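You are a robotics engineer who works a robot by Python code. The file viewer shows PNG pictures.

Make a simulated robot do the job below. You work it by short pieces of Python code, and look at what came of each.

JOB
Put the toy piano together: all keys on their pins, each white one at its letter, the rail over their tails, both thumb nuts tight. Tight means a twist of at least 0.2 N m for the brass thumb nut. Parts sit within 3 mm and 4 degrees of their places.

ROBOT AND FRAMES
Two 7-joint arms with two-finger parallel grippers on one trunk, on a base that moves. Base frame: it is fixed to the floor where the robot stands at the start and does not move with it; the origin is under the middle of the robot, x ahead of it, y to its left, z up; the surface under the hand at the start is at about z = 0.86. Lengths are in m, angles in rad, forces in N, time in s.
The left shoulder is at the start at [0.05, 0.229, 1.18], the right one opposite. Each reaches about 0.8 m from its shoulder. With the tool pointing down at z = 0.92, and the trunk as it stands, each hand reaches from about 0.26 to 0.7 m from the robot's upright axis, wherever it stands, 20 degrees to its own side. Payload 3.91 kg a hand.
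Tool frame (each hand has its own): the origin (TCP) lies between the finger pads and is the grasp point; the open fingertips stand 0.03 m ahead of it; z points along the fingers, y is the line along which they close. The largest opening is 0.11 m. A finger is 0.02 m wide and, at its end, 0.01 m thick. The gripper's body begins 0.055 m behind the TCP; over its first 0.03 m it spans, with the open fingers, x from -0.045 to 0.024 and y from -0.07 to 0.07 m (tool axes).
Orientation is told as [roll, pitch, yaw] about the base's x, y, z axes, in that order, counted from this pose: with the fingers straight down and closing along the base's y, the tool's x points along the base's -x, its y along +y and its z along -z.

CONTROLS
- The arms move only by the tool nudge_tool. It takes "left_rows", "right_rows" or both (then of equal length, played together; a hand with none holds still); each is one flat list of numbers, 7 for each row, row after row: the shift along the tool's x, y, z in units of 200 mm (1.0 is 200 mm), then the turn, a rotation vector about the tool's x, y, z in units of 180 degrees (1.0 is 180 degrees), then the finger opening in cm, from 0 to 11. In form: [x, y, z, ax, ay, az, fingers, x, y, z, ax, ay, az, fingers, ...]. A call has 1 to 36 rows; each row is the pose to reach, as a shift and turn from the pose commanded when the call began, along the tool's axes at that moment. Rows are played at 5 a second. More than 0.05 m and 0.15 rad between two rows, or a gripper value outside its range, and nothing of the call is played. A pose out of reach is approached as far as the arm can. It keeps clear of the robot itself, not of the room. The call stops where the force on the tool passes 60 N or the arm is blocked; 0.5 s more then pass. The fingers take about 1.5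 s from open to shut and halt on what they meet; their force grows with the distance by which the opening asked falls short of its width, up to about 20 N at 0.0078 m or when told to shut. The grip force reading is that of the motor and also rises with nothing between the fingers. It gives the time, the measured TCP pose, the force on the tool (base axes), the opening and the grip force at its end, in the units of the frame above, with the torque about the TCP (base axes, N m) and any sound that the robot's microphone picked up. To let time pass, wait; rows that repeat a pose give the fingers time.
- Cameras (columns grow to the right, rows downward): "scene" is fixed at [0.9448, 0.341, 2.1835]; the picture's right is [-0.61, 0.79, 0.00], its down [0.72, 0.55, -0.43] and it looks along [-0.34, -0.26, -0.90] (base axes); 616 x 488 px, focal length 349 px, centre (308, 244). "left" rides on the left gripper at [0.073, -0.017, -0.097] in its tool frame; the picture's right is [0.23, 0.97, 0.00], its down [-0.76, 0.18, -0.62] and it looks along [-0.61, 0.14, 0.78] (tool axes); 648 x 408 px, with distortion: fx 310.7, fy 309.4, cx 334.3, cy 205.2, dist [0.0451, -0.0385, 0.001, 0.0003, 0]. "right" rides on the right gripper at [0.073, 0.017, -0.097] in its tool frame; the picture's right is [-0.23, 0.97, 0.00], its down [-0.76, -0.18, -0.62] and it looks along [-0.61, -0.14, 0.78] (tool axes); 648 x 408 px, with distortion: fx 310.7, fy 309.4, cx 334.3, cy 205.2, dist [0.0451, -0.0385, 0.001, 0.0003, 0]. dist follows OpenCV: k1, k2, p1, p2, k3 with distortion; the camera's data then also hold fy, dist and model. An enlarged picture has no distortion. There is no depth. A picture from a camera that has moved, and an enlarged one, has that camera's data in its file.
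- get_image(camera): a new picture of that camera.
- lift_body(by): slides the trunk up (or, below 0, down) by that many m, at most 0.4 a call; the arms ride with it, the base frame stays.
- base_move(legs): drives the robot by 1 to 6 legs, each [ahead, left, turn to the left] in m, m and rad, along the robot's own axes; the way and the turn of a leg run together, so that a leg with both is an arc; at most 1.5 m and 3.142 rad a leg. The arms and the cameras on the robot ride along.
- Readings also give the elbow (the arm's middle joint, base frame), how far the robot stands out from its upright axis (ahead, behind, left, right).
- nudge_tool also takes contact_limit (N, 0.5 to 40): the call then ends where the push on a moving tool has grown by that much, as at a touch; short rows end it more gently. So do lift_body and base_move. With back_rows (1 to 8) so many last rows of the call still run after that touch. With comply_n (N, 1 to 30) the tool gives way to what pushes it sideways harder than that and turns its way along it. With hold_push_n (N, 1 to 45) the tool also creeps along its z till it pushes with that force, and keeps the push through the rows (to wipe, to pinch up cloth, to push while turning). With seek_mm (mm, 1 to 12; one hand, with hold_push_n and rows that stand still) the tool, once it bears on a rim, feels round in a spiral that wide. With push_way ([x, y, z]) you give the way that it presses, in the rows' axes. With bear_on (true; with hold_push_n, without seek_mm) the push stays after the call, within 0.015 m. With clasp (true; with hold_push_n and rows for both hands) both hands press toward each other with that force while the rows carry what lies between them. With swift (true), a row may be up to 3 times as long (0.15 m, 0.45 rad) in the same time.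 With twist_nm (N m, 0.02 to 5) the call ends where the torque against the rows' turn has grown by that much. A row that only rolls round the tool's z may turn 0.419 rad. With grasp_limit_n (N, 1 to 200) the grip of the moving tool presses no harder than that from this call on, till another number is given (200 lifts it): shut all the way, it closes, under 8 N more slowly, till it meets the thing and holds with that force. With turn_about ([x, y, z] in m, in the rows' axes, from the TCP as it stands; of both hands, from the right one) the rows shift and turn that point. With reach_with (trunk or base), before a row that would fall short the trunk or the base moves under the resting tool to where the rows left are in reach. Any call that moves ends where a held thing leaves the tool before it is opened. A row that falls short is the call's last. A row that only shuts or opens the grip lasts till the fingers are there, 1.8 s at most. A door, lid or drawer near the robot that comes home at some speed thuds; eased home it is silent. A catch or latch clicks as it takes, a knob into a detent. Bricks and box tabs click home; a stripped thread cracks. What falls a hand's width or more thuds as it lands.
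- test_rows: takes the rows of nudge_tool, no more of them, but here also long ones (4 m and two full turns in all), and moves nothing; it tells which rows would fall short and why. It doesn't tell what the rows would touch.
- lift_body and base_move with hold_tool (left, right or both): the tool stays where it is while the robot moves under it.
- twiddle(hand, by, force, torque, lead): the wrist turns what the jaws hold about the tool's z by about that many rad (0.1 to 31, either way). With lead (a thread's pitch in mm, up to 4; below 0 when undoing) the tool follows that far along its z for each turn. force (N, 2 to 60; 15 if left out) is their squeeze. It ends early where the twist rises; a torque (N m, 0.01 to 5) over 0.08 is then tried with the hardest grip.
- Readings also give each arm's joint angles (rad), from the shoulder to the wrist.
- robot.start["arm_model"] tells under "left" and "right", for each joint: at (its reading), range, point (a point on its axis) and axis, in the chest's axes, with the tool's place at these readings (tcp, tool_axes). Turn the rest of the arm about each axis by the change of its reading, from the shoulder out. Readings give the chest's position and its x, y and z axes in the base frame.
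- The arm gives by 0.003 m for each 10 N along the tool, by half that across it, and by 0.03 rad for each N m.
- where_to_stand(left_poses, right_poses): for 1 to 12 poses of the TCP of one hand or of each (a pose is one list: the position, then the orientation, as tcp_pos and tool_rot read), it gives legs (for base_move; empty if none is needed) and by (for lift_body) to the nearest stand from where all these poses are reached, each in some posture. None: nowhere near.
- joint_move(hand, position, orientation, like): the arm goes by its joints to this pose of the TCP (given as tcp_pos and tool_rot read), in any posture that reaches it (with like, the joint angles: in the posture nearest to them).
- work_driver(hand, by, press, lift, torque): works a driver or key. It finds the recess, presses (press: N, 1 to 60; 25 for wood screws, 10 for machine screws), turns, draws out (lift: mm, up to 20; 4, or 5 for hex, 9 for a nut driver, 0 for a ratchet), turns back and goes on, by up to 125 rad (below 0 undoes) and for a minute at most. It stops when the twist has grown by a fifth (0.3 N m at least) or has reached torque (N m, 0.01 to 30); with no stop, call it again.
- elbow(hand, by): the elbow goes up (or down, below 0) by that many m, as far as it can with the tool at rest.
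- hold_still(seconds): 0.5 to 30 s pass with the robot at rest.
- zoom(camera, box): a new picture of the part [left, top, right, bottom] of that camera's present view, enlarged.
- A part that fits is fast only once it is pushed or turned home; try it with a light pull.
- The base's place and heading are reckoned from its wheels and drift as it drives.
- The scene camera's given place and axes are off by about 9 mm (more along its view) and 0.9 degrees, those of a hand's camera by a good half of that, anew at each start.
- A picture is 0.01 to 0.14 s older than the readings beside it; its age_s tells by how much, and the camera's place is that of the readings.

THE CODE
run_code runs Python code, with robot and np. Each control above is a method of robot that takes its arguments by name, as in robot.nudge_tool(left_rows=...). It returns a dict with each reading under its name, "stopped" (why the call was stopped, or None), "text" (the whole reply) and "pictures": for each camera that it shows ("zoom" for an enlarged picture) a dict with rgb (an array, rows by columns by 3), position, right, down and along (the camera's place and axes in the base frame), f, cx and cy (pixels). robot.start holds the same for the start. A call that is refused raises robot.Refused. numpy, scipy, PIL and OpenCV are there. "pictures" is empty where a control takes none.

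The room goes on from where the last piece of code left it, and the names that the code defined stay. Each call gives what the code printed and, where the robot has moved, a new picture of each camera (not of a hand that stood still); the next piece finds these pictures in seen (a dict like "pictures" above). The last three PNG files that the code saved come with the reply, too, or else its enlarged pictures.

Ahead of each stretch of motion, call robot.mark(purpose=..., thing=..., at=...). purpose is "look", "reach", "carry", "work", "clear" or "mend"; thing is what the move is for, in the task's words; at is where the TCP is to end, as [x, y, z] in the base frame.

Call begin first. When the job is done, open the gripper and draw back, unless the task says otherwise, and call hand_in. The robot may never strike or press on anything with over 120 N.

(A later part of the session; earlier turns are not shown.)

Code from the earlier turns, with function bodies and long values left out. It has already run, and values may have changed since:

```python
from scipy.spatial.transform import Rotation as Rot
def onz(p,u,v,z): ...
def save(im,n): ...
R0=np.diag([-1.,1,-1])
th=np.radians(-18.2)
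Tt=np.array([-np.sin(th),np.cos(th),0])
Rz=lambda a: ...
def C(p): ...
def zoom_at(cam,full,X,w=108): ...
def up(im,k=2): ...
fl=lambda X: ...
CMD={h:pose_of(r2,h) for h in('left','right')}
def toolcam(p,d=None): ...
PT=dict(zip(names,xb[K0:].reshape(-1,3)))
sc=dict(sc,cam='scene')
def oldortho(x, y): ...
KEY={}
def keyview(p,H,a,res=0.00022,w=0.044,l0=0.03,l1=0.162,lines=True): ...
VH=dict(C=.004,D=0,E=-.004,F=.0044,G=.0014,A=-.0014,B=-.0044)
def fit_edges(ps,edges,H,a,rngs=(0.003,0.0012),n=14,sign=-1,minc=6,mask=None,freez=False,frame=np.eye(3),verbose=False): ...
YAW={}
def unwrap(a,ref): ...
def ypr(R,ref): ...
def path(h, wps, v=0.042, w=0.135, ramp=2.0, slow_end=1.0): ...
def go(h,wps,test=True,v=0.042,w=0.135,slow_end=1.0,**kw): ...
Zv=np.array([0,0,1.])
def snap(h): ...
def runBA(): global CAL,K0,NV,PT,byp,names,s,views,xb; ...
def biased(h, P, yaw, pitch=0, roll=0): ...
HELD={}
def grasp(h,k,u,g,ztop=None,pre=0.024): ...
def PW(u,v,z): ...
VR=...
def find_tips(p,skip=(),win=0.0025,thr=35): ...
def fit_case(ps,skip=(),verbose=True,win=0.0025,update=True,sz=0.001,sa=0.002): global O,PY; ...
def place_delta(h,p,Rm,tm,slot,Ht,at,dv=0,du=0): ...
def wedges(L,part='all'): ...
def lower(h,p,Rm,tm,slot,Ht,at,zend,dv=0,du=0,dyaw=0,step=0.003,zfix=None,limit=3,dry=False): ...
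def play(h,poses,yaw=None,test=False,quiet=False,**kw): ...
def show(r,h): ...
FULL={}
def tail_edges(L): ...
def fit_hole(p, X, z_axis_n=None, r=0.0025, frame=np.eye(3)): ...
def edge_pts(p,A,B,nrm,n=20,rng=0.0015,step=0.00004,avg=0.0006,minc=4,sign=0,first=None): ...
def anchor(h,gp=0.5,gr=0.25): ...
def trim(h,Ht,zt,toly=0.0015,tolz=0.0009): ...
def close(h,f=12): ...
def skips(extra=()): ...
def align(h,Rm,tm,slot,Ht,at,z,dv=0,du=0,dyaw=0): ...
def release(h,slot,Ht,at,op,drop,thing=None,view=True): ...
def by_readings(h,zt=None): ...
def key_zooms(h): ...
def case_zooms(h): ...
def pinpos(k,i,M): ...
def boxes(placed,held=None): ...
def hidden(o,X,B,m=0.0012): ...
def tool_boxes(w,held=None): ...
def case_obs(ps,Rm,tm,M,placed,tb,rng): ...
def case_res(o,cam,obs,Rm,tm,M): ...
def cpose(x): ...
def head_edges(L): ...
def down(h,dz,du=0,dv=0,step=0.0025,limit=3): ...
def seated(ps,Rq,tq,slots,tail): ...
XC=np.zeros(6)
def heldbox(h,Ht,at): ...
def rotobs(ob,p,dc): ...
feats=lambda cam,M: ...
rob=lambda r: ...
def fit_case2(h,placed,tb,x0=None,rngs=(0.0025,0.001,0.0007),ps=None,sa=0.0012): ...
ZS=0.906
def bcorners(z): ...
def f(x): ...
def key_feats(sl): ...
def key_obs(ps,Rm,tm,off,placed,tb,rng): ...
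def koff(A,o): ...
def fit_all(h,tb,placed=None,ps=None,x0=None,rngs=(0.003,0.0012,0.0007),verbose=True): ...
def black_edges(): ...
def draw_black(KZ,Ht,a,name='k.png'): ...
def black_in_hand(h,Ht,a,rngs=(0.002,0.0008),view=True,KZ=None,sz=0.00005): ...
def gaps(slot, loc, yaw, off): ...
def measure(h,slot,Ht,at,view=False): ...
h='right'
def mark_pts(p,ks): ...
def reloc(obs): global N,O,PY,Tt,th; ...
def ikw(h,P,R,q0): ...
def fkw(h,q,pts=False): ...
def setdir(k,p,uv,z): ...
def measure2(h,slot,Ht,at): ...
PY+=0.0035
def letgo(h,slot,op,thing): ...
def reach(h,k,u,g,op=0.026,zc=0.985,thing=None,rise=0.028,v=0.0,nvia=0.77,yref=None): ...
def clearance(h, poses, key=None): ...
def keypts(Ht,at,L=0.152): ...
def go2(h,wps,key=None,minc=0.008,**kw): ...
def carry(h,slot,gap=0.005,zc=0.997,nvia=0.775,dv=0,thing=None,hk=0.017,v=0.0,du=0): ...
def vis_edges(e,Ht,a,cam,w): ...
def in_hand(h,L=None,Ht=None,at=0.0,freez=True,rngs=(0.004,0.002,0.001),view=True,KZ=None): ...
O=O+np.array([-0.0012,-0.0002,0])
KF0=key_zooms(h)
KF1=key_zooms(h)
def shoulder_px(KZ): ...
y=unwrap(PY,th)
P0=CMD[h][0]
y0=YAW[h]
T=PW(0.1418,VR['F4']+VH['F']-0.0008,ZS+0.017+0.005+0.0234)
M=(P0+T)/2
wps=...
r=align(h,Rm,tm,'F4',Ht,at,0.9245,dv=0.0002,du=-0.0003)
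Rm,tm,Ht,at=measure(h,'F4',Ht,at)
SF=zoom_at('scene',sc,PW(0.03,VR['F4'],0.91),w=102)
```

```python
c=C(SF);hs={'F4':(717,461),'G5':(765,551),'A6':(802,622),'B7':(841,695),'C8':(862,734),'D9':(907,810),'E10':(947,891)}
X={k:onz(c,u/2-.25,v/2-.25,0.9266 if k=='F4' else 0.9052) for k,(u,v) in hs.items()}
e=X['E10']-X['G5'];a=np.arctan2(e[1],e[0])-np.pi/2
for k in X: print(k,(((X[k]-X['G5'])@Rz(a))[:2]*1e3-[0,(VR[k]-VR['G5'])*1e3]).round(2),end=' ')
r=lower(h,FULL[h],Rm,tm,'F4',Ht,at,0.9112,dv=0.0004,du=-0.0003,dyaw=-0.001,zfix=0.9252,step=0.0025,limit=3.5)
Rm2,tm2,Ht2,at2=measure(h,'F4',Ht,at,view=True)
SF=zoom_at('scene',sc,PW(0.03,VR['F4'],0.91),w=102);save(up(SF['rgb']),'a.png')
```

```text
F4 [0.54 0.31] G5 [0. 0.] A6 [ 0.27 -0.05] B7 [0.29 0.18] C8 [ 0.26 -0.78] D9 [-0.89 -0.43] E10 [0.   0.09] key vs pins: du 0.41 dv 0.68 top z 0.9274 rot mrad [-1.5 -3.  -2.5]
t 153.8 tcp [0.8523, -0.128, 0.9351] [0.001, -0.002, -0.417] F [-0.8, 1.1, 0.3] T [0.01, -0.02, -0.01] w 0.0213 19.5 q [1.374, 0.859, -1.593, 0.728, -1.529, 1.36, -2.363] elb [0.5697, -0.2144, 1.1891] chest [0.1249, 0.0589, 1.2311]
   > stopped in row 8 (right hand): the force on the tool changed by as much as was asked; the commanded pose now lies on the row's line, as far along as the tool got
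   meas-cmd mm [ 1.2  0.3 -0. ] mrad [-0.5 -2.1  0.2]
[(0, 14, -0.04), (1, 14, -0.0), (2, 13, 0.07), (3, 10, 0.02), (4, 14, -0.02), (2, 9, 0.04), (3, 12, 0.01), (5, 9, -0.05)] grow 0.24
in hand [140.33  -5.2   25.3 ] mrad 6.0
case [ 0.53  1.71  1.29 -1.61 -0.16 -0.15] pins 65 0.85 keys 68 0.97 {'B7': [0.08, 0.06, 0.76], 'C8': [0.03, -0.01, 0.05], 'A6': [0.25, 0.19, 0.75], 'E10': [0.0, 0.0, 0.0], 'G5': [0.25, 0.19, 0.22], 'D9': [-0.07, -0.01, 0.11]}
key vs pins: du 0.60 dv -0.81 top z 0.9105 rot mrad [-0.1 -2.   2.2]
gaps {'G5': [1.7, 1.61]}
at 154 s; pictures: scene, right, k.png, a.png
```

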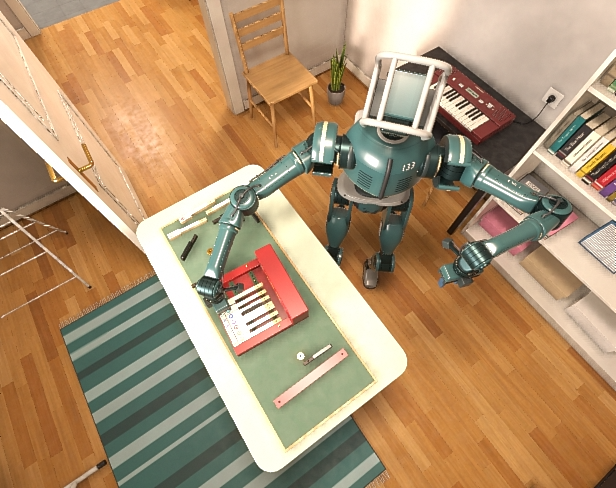

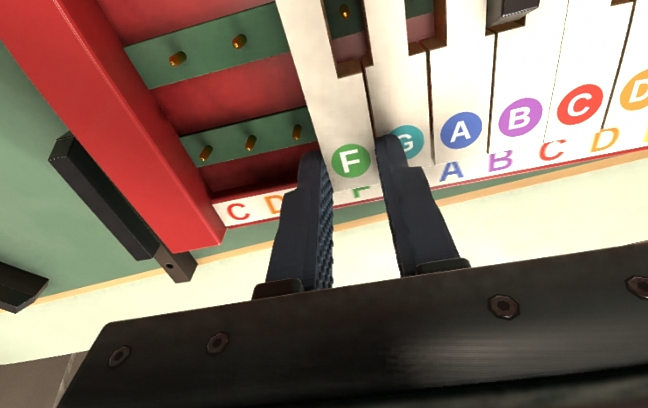

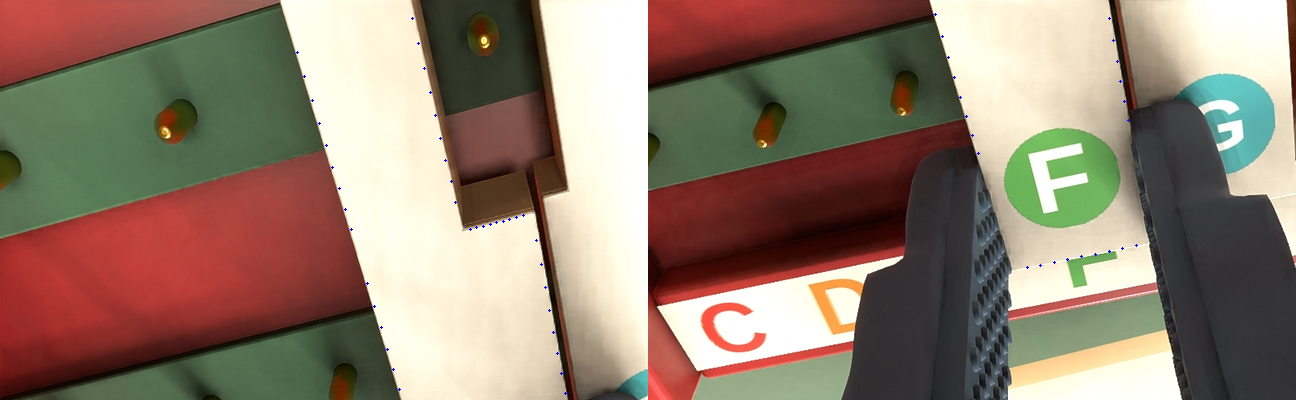

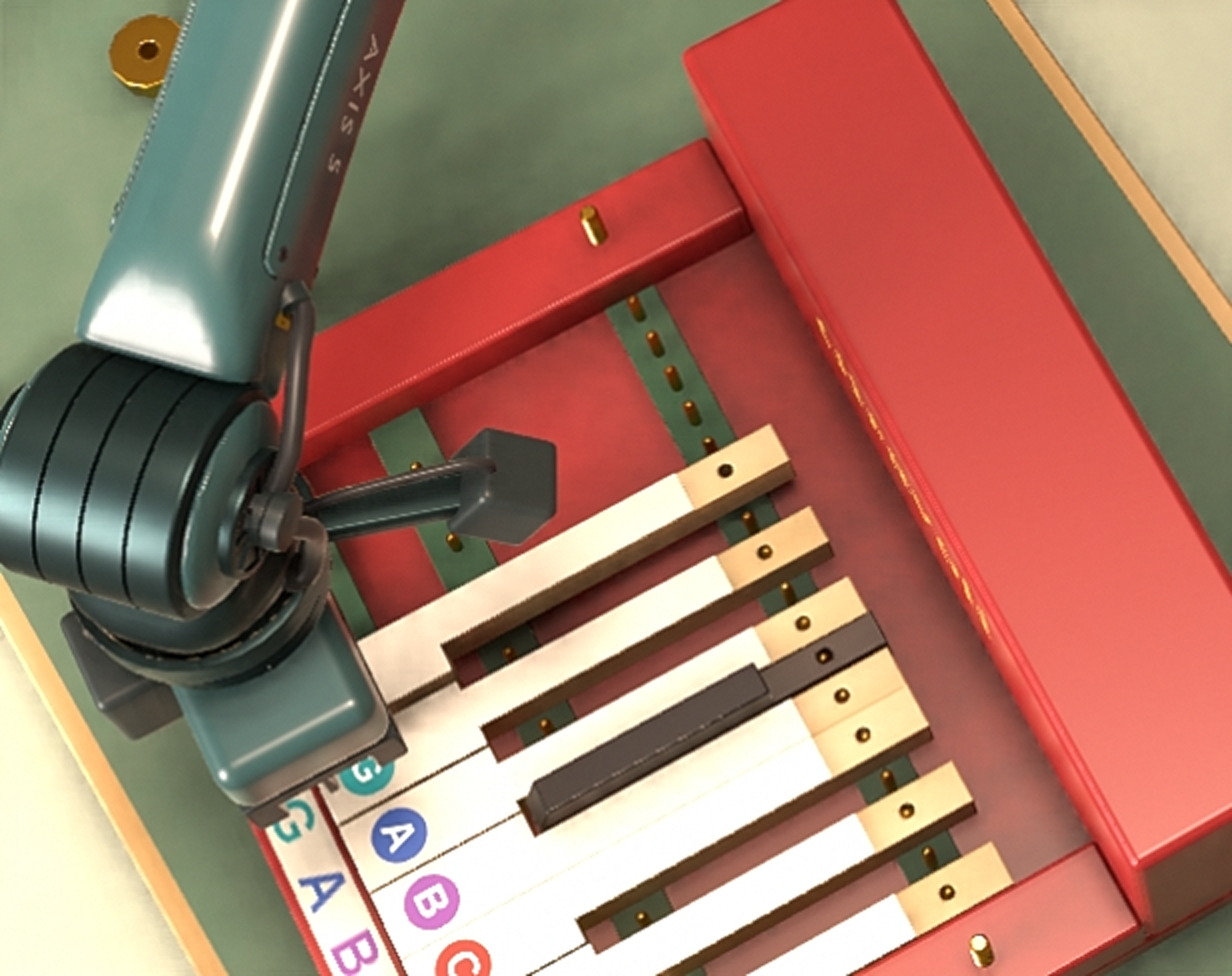

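```python
letgo(h,'F4',0.029,'white key F')
Ht3,at3=in_hand(h,Ht=Ht+[0,0,0.0066],at=at,rngs=(0.003,0.0015,0.0008))
Rq,tq,off,xq,_=fit_all(h,tool_boxes(0.029));place_delta(h,FULL[h],Rq,tq,'F4',Ht3,at3)
SF=zoom_at('scene',sc,PW(0.03,VR['F4'],0.91),w=102);save(up(SF['rgb']),'a.png')
```

```text
t 154.3 tcp [0.8523, -0.128, 0.9351] [0.001, -0.002, -0.417] F [-0.1, 0.2, 0.4] T [0.01, -0.02, 0.02] w 0.0289 0.1 q [1.374, 0.859, -1.593, 0.728, -1.529, 1.36, -2.363] elb [0.5697, -0.2144, 1.1891] chest [0.1249, 0.0589, 1.2311]
   > right_mean force: [-0.07, -0.17, 0.38]
   meas-cmd mm [ 1.1  0.3 -0. ] mrad [-0.5 -2.1  0.2]
[(0, 13, -0.01), (1, 14, 0.01), (2, 8, 0.02), (3, 7, -0.01), (4, 14, -0.0), (2, 11, 0.01), (3, 12, -0.0), (5, 13, -0.02)] grow 0.05
in hand [141.18  -4.44  30.39] mrad 0.1
case [ 0.5   1.77  1.31 -1.8  -0.11 -0.12] pins 65 0.86 keys 90 0.99 {'B7': [0.07, 0.06, 0.76], 'C8': [-0.04, -0.0, 0.04], 'A6': [0.24, 0.21, 0.74], 'E10': [0.0, -0.0, -0.0], 'G5': [0.25, 0.23, 0.53], 'D9': [-0.0, -0.01, 0.09], 'F4': [-0.32, -0.02, -0.54]}
key vs pins: du -0.27 dv -0.12 top z 0.9054 rot mrad [-0.1 -2.  -3.5]
at 154 s; pictures: scene, right, k.png, a.png
```

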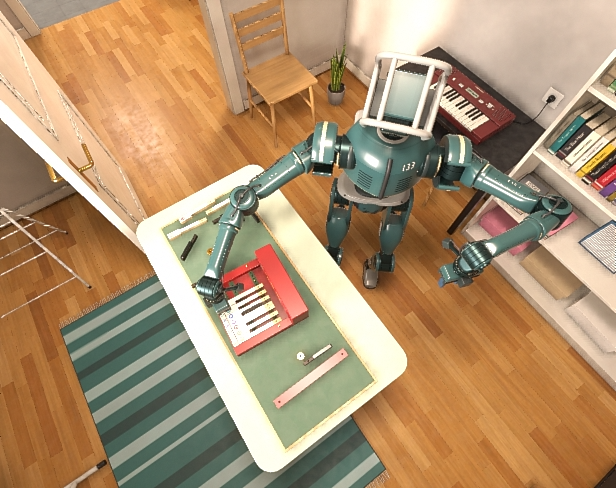

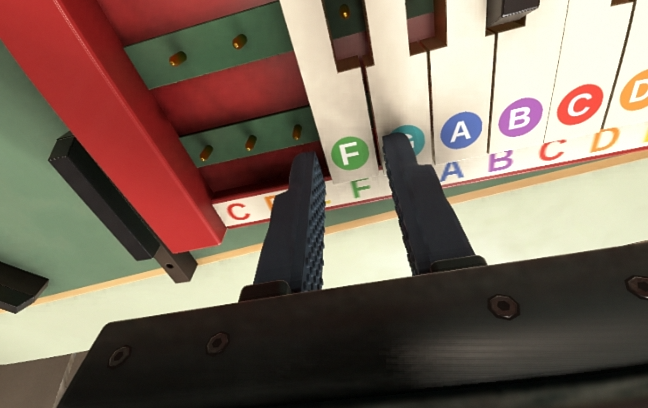

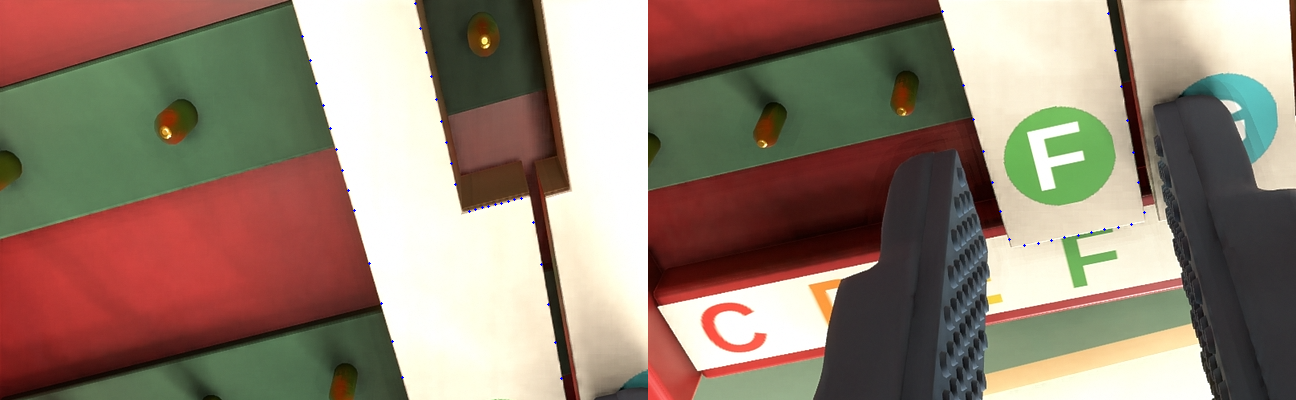

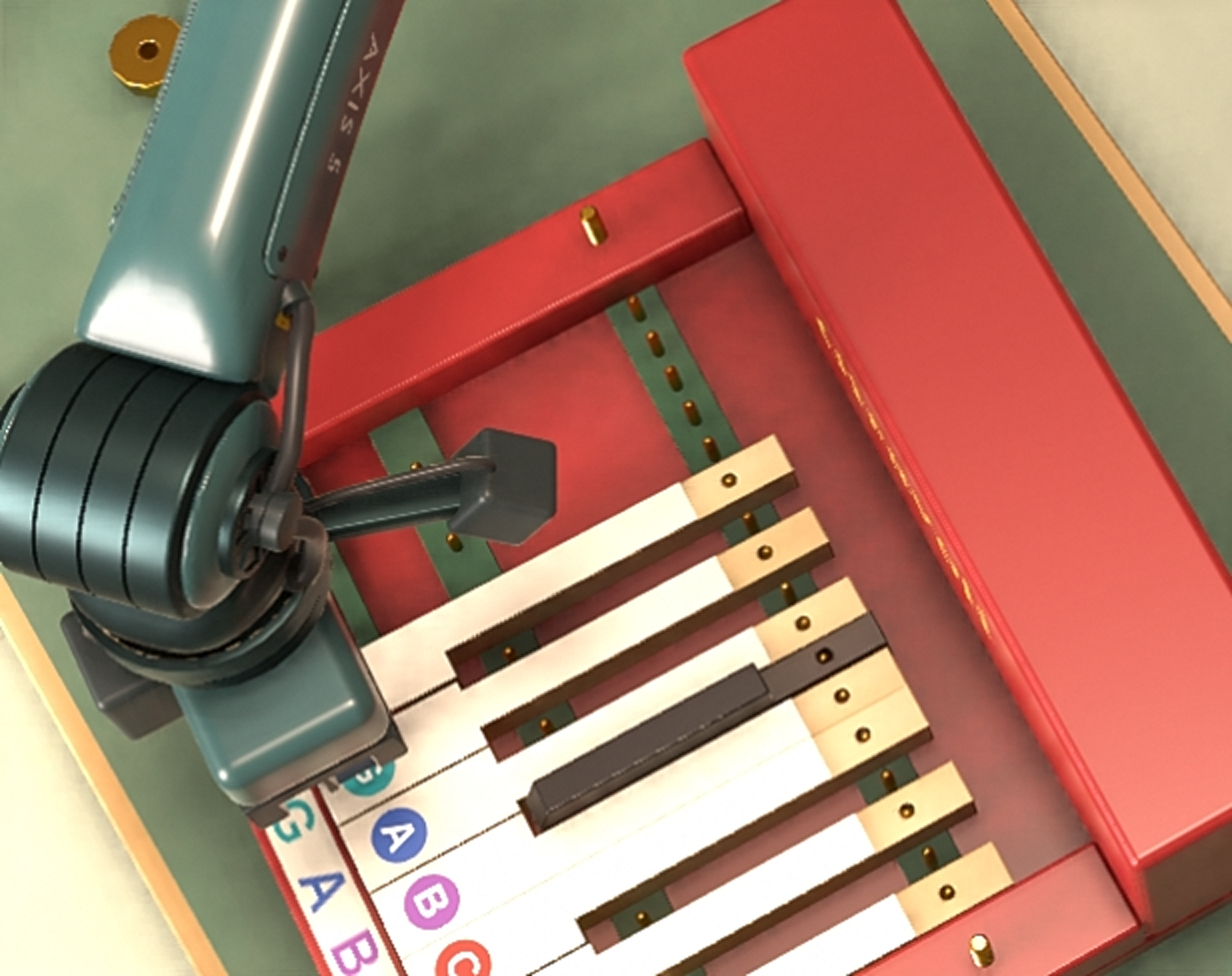

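```python
anchor(h,0.4);O=O+np.array([0,0.0004,0.0004]);PY-=0.0012
r=go2(h,reach(h,'E3',0.054,0.0058,op=0.027,thing='white key E',zc=0.985,nvia=0.76),slow_end=4)
if r: Ht,at=in_hand(h,Ht=by_readings(h),rngs=(0.003,0.0015,0.001))
```

```text
clearance 78 mm at row 7 of 29 [ 0.01 -0.03  0.03]
t 160.5 tcp [0.5311, -0.447, 0.9111] [-0.002, 0.005, 2.805] F [-0.5, 0.1, -0.1] T [-0.06, -0.02, 0.01] w 0.0276 0.1 q [1.435, 2.157, -1.958, 1.689, -1.55, 1.061, 0.344] elb [0.269, -0.4238, 1.2435] chest [0.1248, 0.0593, 1.2332]
   meas-cmd mm [ 1.9  0.3 -0.3] mrad [-0.3 -3.4  2.1]
by readings [52.2   1.05 24.11]
[(0, 5, -0.01), (1, 4, 0.01), (2, 14, 0.0), (0, 12, 0.01), (1, 13, 0.0)] grow 0.01
in hand [53.05  2.16 23.5 ] mrad 2.4
at 161 s; pictures: scene, right, k.png
```

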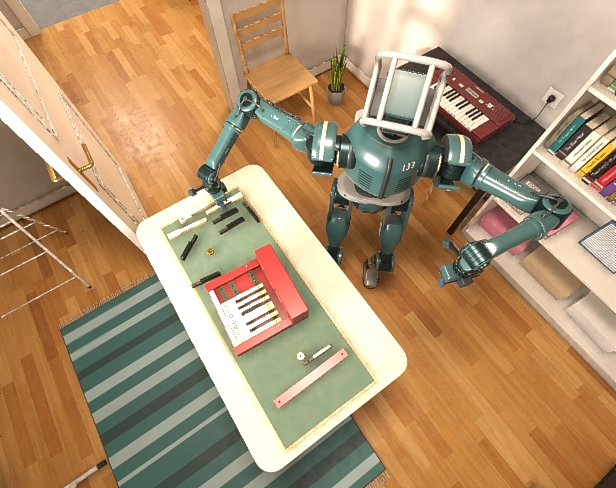

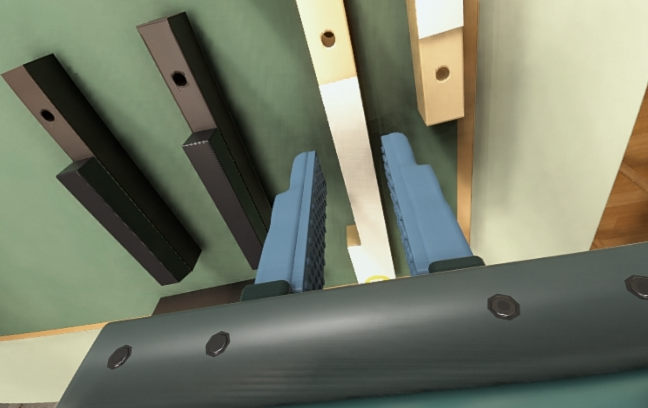

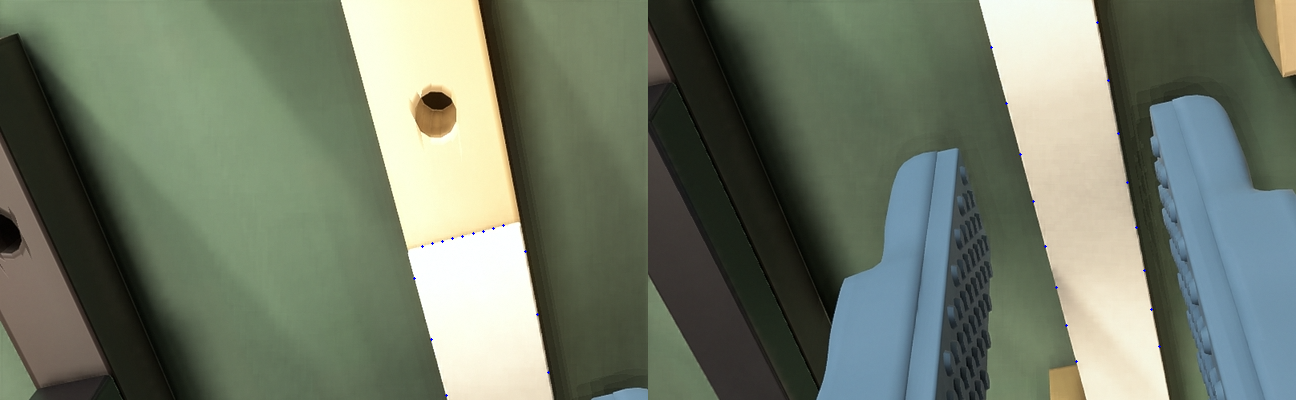

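```python
for k in KEY: KEY[k][0]=KEY[k][0]-Tt*0.0011
PT['nR']=PT['nR']-Tt*0.0011
anchor(h,0.5);trim(h,Ht,0.024,tolz=0.0012)
r=close(h);Ht,at=in_hand(h,Ht=[Ht[0],0,0.024],rngs=(0.002,0.001),view=False)
assert abs(r[h+'_width']-0.014)<0.0012
HELD[h].update(u=abs(Ht[0]),zt=Ht[2])
r=go2(h,carry(h,'E3',thing='white key E',nvia=0.77,dv=-0.0008),key=keypts(Ht,at))
if r: Rm,tm,Ht,at=measure2(h,'E3',Ht,at)
```

```text
t 161.0 tcp [0.5299, -0.4504, 0.9103] [-0.001, 0.005, 2.807] F [0.0, -0.1, 0.0] T [0.02, 0.01, 0.01] w 0.0276 0.0 q [1.433, 2.161, -1.958, 1.684, -1.546, 1.061, 0.335] elb [0.2656, -0.428, 1.2469] chest [0.1246, 0.0592, 1.2332]
   meas-cmd mm [ 0.4  0.2 -0.6] mrad [-0.3 -3.3  2.9]
t 162.1 tcp [0.5298, -0.4504, 0.9104] [-0.002, 0.005, 2.807] F [-0.1, -0.8, 0.7] T [0.0, -0.02, -0.02] w 0.0139 11.5 q [1.433, 2.161, -1.958, 1.684, -1.546, 1.061, 0.335] elb [0.2656, -0.428, 1.2469] chest [0.1247, 0.0593, 1.2332]
   > right_mean force: [0.17, -0.16, 0.16]
   meas-cmd mm [ 0.3  0.2 -0.6] mrad [ 0.2 -3.4  3. ]
[(0, 13, 0.0), (1, 11, 0.02), (3, 14, 0.0), (0, 10, -0.01), (1, 12, -0.01), (2, 14, -0.0)] grow -0.0
in hand [53.79  0.2  23.93] mrad -2.6
clearance 28 mm at row 26 of 27 [ 0.073 -0.011  0.041]
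t 168.0 tcp [0.7644, -0.1119, 0.9522] [-0.003, 0.0, -0.413] F [-0.6, 0.3, 0.0] T [-0.03, 0.02, 0.0] w 0.0139 11.7 q [1.37, 1.152, -1.573, 1.386, -1.618, 1.375, -1.995] elb [0.5324, -0.2924, 1.2003] chest [0.1254, 0.0588, 1.2302]
   meas-cmd mm [-1.  -1.8  0.9] mrad [-2.6  1.8 -0.2]
[(0, 12, -0.01), (1, 10, 0.01), (3, 14, -0.0), (0, 10, 0.01), (1, 12, -0.01), (2, 14, 0.0)] grow 0.03
in hand [54.06  0.54 21.77] mrad -2.2
case [ 0.16 -0.52  1.64 -0.5  -0.81  0.61] pins 29 0.93 keys 123 0.92 {'B7': [0.0, 0.4, 0.4], 'C8': [0.16, -0.2, -0.13], 'A6': [0.38, 0.56, 0.58], 'E10': [-0.0, 0.0, -0.0], 'G5': [0.43, 0.33, 0.37], 'D9': [-0.09, 0.01, -0.19], 'F4': [-0.19, -0.14, -0.28]}
key vs pins: du -0.46 dv -2.15 top z 0.9298 rot mrad [-2.3  0.9 -2.1]
gaps {'F4': [3.06, 3.23]}
at 168 s; pictures: scene, right, a.png
```

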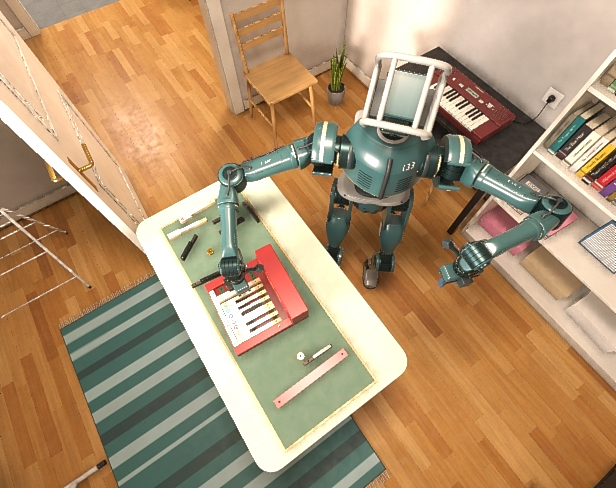

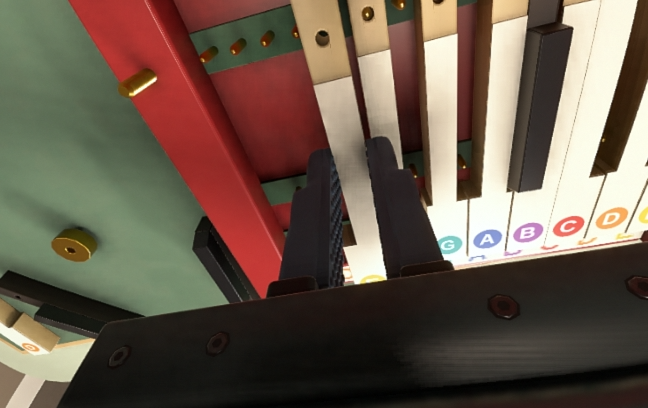

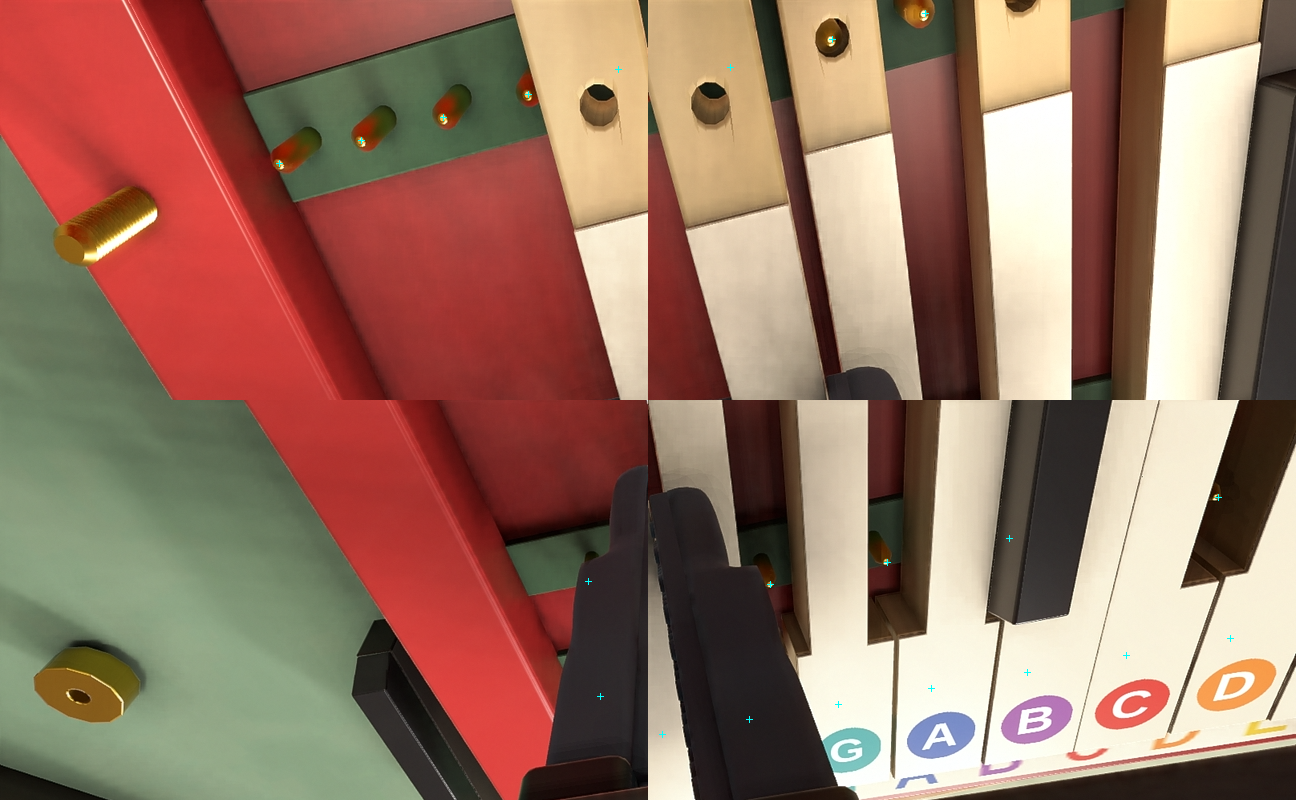

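```python
def measure(h,slot,Ht,at,view=False):
    k=HELD[h];Ht=np.r_[Ht[:2],k['zt'] if slot[0]!='b' else Ht[2]]
    if slot[0]=='b': Ht,at=black_in_hand(h,Ht,at,rngs=(0.0012,0.0006),view=view)
    else: Ht,at=in_hand(h,Ht=Ht,at=at-(0 if k['tailcam'] else np.pi),rngs=(0.0015,0.0008),view=view,freez=False)
    Rm,tm,off,x,PS=fit_all(h,heldbox(h,Ht,at),x0=XC)
    loc,Rk,_,_=place_delta(h,FULL[h],Rm,tm,slot,Ht,at);print('gaps',gaps(slot,loc,Rot.from_matrix(Rm.T@Rk).as_rotvec()[2],off))
    HELD[h]['off']=off;HELD[h]['loc']=loc;HELD[h]['x']=x
    return Rm,tm,Ht,at
Rm,tm,Ht,at=measure(h,'E3',Ht,at)
r=lower(h,FULL[h],Rm,tm,'E3',Ht,at,0.9108,dv=-0.0003,du=0.0,dyaw=-0.001,zfix=0.9252,step=0.0025,limit=3.5)
Rm2,tm2,Ht2,at2=measure(h,'E3',Ht,at,view=True)
```

```text
[(0, 12, -0.01), (1, 10, 0.01), (3, 14, -0.0), (0, 10, 0.01), (1, 12, -0.01), (2, 14, -0.0)] grow 0.16
in hand [53.31  0.38 23.93] mrad -2.1
case [ 0.16 -0.52  1.65 -0.48 -0.8   0.58] pins 29 0.93 keys 123 0.91 {'B7': [0.0, 0.4, 0.4], 'C8': [0.16, -0.21, -0.13], 'A6': [0.39, 0.56, 0.59], 'E10': [0.0, -0.0, 0.0], 'G5': [0.43, 0.33, 0.36], 'D9': [-0.09, 0.0, -0.19], 'F4': [-0.19, -0.14, -0.28]}
key vs pins: du 0.30 dv -2.31 top z 0.9276 rot mrad [-2.3  1.  -2. ]
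gaps {'F4': [3.23, 3.38]}
key vs pins: du 0.30 dv -2.31 top z 0.9276 rot mrad [-2.3  1.  -2. ]
t 170.4 tcp [0.7643, -0.1093, 0.9364] [-0.003, 0.0, -0.417] F [-0.1, -0.1, 0.7] T [-0.02, 0.01, -0.03] w 0.0139 11.5 q [1.34, 1.131, -1.58, 1.361, -1.623, 1.342, -1.995] elb [0.5345, -0.292, 1.1938] chest [0.1253, 0.0587, 1.2302]
   > stopped in row 8 (right hand): the force on the tool changed by as much as was asked; the commanded pose now lies on the row's line, as far along as the tool got
   meas-cmd mm [-1.3 -0.3  0. ] mrad [-3.2  0.9 -4.4]
[(0, 12, 0.01), (1, 10, 0.01), (3, 14, 0.0), (0, 10, -0.0), (1, 12, -0.0), (2, 14, -0.0)] grow 0.07
in hand [ 5.318e+01 -1.000e-02  2.393e+01] mrad 3.4
case [-0.56  0.61  0.79 -0.65 -0.18 -0.14] pins 37 0.84 keys 92 0.87 {'B7': [-0.0, 0.36, 0.4], 'C8': [0.2, -0.25, -0.2], 'A6': [0.41, 0.59, 0.57], 'E10': [0.0, 0.0, 0.0], 'G5': [0.46, 0.33, 0.31], 'D9': [-0.1, -0.04, -0.25], 'F4': [-0.24, 0.06, 0.13]}
key vs pins: du 0.48 dv 0.39 top z 0.9117 rot mrad [-3.6 -0.7  1.5]
gaps {'F4': [0.76, 0.6]}
at 170 s; pictures: scene, right, k.png
```

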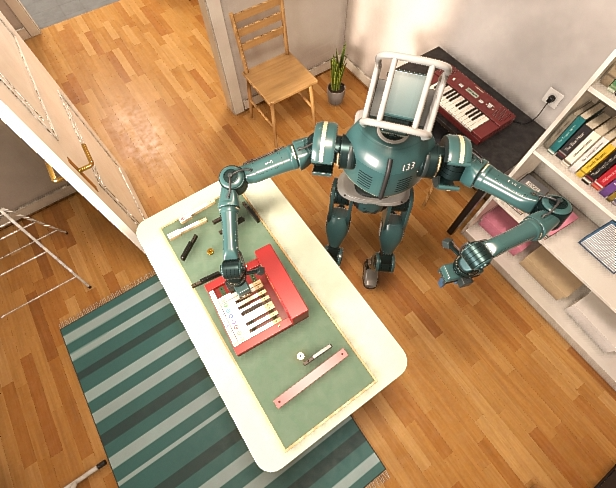

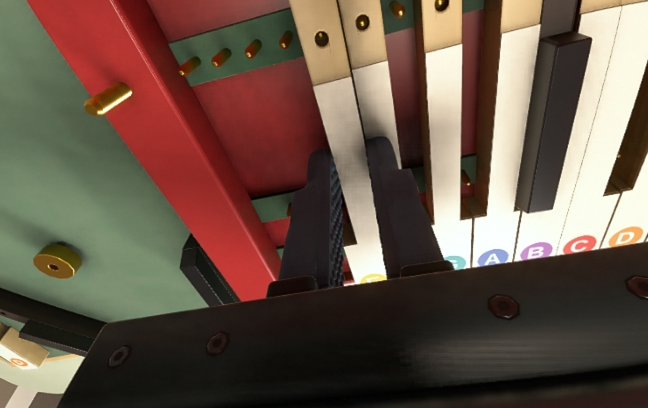

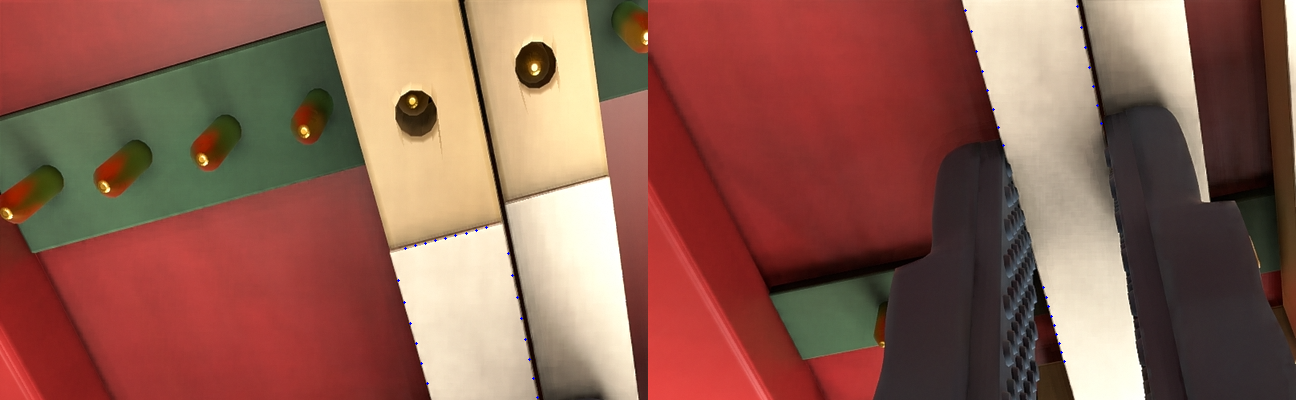

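```python
def check_seated(h,slot,Ht,at,drop,op):
    k=HELD[h];Ht3,at3=in_hand(h,Ht=Ht+[0,0,drop],at=at-(0 if k['tailcam'] else np.pi),rngs=(0.003,0.0015,0.0008),view=False)
    Rq,tq,off,xq,_=fit_all(h,tool_boxes(op));loc=place_delta(h,FULL[h],Rq,tq,slot,Ht3,at3)[0]
    KZ=key_zooms(h);save(np.hstack([p['rgb'][:400] for p in KZ]),'seat.png');return loc
letgo(h,'E3',0.020,'white key E');loc=check_seated(h,'E3',Ht2,at2,0.0058,0.02)
assert abs(loc[2]-ZS)<0.0022
anchor(h,0.4)
r=go2(h,reach(h,'C1',0.066,0.0052,op=0.028,thing='white key C',zc=0.985,nvia=0.76),slow_end=4)
if r: Ht,at=in_hand(h,Ht=by_readings(h),rngs=(0.003,0.0015,0.001))
```

```text
t 170.9 tcp [0.7661, -0.1073, 0.9364] [-0.003, 0.0, -0.417] F [-1.1, 0.4, 0.3] T [-0.02, 0.02, 0.03] w 0.0199 0.1 q [1.34, 1.127, -1.578, 1.36, -1.623, 1.342, -1.993] elb [0.5368, -0.2873, 1.1972] chest [0.1254, 0.0588, 1.2302]
   > right_mean force: [-0.14, -0.51, 0.13]
   meas-cmd mm [-0.1  2.3 -0. ] mrad [-2.4  1.4 -4.7]
[(0, 5, 0.0), (1, 4, 0.01), (2, 14, 0.0), (0, 12, 0.0), (1, 13, -0.0)] grow 0.0
in hand [53.32 -1.85 29.52] mrad 0.7
case [ 0.3   1.89  0.77 -1.45 -0.53  0.26] pins 37 0.78 keys 128 0.95 {'B7': [-0.0, 0.42, 0.37], 'C8': [0.16, -0.22, -0.23], 'A6': [0.46, 0.56, 0.51], 'E10': [-0.0, -0.0, 0.0], 'G5': [0.49, 0.31, 0.22], 'D9': [-0.11, -0.04, -0.25], 'F4': [-0.25, 0.22, 0.31], 'E3': [-0.1, -0.08, -0.16]}
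key vs pins: du -0.14 dv -0.04 top z 0.9061 rot mrad [-2.   0.7 -1.1]
clearance 38 mm at row 4 of 29 [ 0.01 -0.03  0.03]
t 177.0 tcp [0.6109, -0.518, 0.9105] [-0.001, -0.004, 2.836] F [0.2, 0.3, -0.2] T [0.02, 0.01, 0.01] w 0.0283 0.1 q [1.314, 1.85, -1.918, 1.141, -1.225, 1.073, -0.009] elb [0.3644, -0.4184, 1.2389] chest [0.1258, 0.0593, 1.2276]
   meas-cmd mm [-0.6 -2.1 -1.3] mrad [2.7 3.9 0.5]
by readings [-65.98  -2.2   23.8 ]
[(0, 4, 0.05), (1, 4, -0.03), (2, 13, -0.03), (3, 11, 0.01), (4, 14, -0.0), (0, 14, 0.02), (1, 13, -0.01), (0, 3, -0.03), (1, 2, 0.04), (5, 14, 0.0)] grow -0.01
in hand [-65.98  -2.18  24.02] mrad 4.2
at 177 s; pictures: scene, right, seat.png, k.png
```

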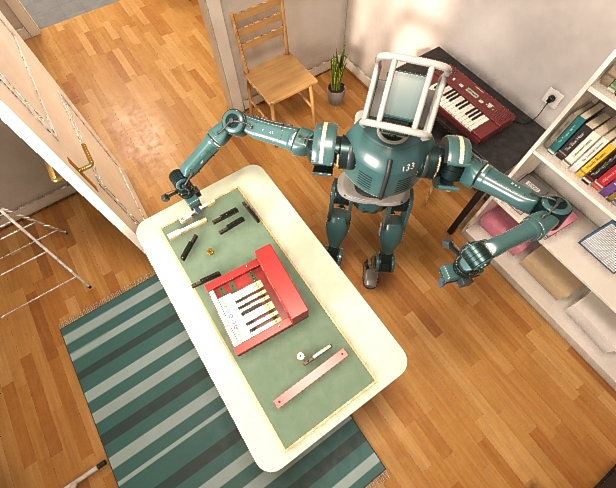

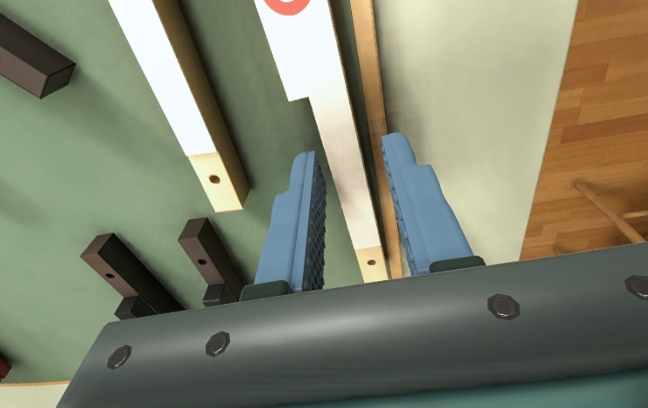

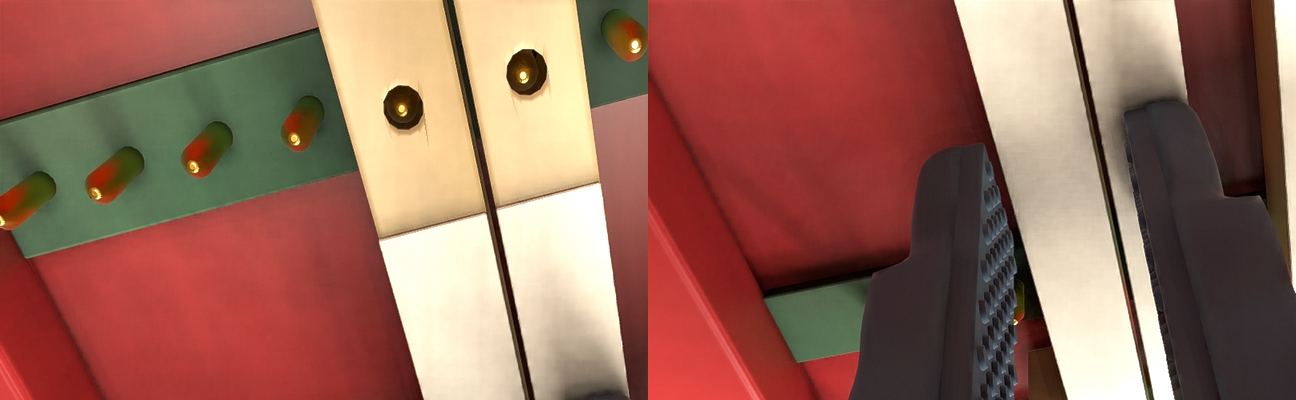

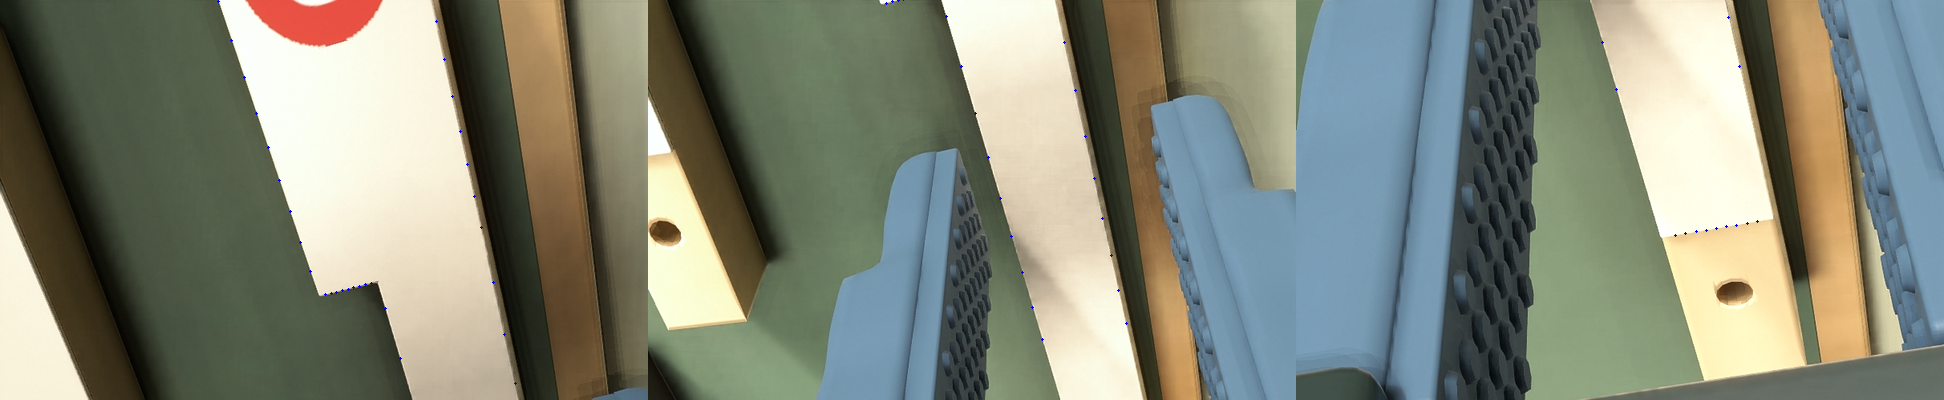

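```python
print(h,HELD[h],Ht,at)
anchor(h,0.5); trim(h,Ht,0.0247); r=close(h)
Ht,at=in_hand(h,Ht=[Ht[0],0,0.0247],rngs=(0.002,0.001))
print(Ht,at)
import inspect
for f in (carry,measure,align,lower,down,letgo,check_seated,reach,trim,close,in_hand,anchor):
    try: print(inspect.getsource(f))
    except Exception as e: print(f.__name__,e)
```

```text
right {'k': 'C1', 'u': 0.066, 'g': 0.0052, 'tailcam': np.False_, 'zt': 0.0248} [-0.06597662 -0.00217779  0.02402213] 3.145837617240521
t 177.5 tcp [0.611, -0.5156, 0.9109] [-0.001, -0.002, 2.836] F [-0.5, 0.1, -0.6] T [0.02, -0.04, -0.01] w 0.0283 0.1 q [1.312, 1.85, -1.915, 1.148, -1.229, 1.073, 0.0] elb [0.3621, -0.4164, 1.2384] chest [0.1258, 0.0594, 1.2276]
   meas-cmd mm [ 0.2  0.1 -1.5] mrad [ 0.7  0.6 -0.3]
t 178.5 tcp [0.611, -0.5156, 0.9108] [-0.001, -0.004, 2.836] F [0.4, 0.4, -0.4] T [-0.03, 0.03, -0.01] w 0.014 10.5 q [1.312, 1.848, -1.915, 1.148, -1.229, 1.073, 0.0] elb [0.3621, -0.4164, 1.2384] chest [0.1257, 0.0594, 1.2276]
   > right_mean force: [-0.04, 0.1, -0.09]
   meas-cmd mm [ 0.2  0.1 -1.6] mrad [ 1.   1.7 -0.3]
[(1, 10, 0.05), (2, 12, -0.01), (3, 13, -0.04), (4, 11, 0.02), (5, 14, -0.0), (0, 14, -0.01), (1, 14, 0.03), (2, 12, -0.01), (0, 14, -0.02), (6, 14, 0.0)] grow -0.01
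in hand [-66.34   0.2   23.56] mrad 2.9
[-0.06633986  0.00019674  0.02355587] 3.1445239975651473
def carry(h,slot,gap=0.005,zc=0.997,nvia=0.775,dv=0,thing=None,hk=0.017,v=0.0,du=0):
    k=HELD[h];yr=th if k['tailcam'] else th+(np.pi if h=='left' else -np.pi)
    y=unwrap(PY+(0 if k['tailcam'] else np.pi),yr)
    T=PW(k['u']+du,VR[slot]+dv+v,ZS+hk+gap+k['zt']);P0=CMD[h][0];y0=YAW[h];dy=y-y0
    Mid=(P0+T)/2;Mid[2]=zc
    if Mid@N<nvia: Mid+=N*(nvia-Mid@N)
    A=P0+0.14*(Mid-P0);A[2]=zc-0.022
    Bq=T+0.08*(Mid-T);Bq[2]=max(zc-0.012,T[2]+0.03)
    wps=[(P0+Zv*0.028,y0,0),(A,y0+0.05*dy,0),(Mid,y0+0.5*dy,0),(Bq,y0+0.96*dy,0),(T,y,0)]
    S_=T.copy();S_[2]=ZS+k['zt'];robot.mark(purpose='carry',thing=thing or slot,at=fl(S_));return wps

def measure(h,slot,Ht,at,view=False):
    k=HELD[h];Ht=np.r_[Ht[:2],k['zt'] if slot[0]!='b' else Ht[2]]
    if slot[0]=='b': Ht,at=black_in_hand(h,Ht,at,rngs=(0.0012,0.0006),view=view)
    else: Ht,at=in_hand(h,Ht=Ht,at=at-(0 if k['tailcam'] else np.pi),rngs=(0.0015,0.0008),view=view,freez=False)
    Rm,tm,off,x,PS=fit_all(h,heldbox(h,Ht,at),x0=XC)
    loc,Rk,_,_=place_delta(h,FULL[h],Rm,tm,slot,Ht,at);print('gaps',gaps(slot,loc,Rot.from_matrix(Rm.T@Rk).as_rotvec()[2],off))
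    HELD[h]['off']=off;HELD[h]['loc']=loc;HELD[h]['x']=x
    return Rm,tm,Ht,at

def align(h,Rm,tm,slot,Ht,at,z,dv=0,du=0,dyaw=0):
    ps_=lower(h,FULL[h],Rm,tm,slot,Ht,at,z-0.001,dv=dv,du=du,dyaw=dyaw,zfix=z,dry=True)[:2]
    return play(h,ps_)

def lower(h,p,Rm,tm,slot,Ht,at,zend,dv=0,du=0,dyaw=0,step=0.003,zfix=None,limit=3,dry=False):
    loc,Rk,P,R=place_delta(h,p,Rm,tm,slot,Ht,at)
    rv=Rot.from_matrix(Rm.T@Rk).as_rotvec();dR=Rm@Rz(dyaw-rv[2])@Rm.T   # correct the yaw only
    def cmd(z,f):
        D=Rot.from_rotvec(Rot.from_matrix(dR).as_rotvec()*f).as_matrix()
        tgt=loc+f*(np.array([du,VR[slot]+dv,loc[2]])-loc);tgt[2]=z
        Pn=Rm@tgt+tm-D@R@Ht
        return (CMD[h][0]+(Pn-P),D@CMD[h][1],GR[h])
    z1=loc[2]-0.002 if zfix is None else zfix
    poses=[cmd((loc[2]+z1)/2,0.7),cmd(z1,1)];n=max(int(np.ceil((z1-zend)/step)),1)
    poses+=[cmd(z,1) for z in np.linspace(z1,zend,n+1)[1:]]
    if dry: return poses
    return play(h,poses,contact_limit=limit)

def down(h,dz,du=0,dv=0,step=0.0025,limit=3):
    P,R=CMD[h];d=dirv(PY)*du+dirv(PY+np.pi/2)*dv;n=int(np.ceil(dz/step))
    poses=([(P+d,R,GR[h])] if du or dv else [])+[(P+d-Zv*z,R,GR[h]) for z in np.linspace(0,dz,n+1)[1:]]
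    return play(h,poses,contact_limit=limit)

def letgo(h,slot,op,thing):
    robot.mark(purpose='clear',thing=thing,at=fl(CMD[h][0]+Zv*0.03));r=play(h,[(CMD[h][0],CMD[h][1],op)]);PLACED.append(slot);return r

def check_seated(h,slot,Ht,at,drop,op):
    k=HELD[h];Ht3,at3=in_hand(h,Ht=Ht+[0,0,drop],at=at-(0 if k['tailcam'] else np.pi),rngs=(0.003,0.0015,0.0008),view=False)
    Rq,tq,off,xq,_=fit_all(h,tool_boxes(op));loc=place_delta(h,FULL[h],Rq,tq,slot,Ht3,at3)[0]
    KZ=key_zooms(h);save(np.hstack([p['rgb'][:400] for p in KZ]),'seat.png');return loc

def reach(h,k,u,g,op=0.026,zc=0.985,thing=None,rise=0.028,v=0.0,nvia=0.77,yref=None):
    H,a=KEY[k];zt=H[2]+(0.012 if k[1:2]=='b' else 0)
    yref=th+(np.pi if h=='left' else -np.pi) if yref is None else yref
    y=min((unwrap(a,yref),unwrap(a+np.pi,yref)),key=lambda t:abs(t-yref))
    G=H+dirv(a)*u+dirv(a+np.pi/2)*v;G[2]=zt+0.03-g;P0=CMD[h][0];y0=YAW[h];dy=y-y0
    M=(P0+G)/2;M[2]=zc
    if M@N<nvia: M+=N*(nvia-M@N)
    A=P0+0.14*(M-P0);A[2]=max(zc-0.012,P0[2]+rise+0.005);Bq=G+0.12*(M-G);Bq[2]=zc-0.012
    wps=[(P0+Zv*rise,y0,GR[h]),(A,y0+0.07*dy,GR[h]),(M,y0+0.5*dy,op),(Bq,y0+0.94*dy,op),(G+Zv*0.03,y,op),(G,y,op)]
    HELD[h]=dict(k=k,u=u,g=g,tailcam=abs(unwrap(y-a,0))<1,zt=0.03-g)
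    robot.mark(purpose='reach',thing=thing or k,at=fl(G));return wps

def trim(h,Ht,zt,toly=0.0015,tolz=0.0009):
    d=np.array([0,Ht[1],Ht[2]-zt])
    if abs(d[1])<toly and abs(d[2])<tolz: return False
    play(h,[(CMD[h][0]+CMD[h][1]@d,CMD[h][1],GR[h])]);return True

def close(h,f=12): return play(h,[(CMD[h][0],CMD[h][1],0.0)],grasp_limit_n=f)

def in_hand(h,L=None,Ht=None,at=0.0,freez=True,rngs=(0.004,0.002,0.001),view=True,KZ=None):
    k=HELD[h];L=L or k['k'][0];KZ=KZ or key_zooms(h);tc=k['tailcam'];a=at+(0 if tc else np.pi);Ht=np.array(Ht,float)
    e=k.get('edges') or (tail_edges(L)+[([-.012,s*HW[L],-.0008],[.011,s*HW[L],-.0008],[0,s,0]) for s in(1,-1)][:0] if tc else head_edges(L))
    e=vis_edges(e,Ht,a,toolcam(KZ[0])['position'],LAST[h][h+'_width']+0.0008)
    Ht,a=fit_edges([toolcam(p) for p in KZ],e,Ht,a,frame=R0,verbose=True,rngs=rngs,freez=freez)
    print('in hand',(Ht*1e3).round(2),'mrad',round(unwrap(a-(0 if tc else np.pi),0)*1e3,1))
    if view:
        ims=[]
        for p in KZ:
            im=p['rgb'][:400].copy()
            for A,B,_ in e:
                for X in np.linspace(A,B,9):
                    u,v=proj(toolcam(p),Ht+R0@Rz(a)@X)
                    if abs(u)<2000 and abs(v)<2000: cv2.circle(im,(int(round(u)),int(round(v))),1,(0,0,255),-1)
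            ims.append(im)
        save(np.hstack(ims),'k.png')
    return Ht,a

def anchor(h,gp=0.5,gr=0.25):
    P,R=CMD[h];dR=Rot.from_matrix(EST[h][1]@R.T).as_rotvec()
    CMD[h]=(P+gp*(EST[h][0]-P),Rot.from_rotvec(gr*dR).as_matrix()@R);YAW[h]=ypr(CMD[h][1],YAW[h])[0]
at 179 s; pictures: scene, right, k.png
```

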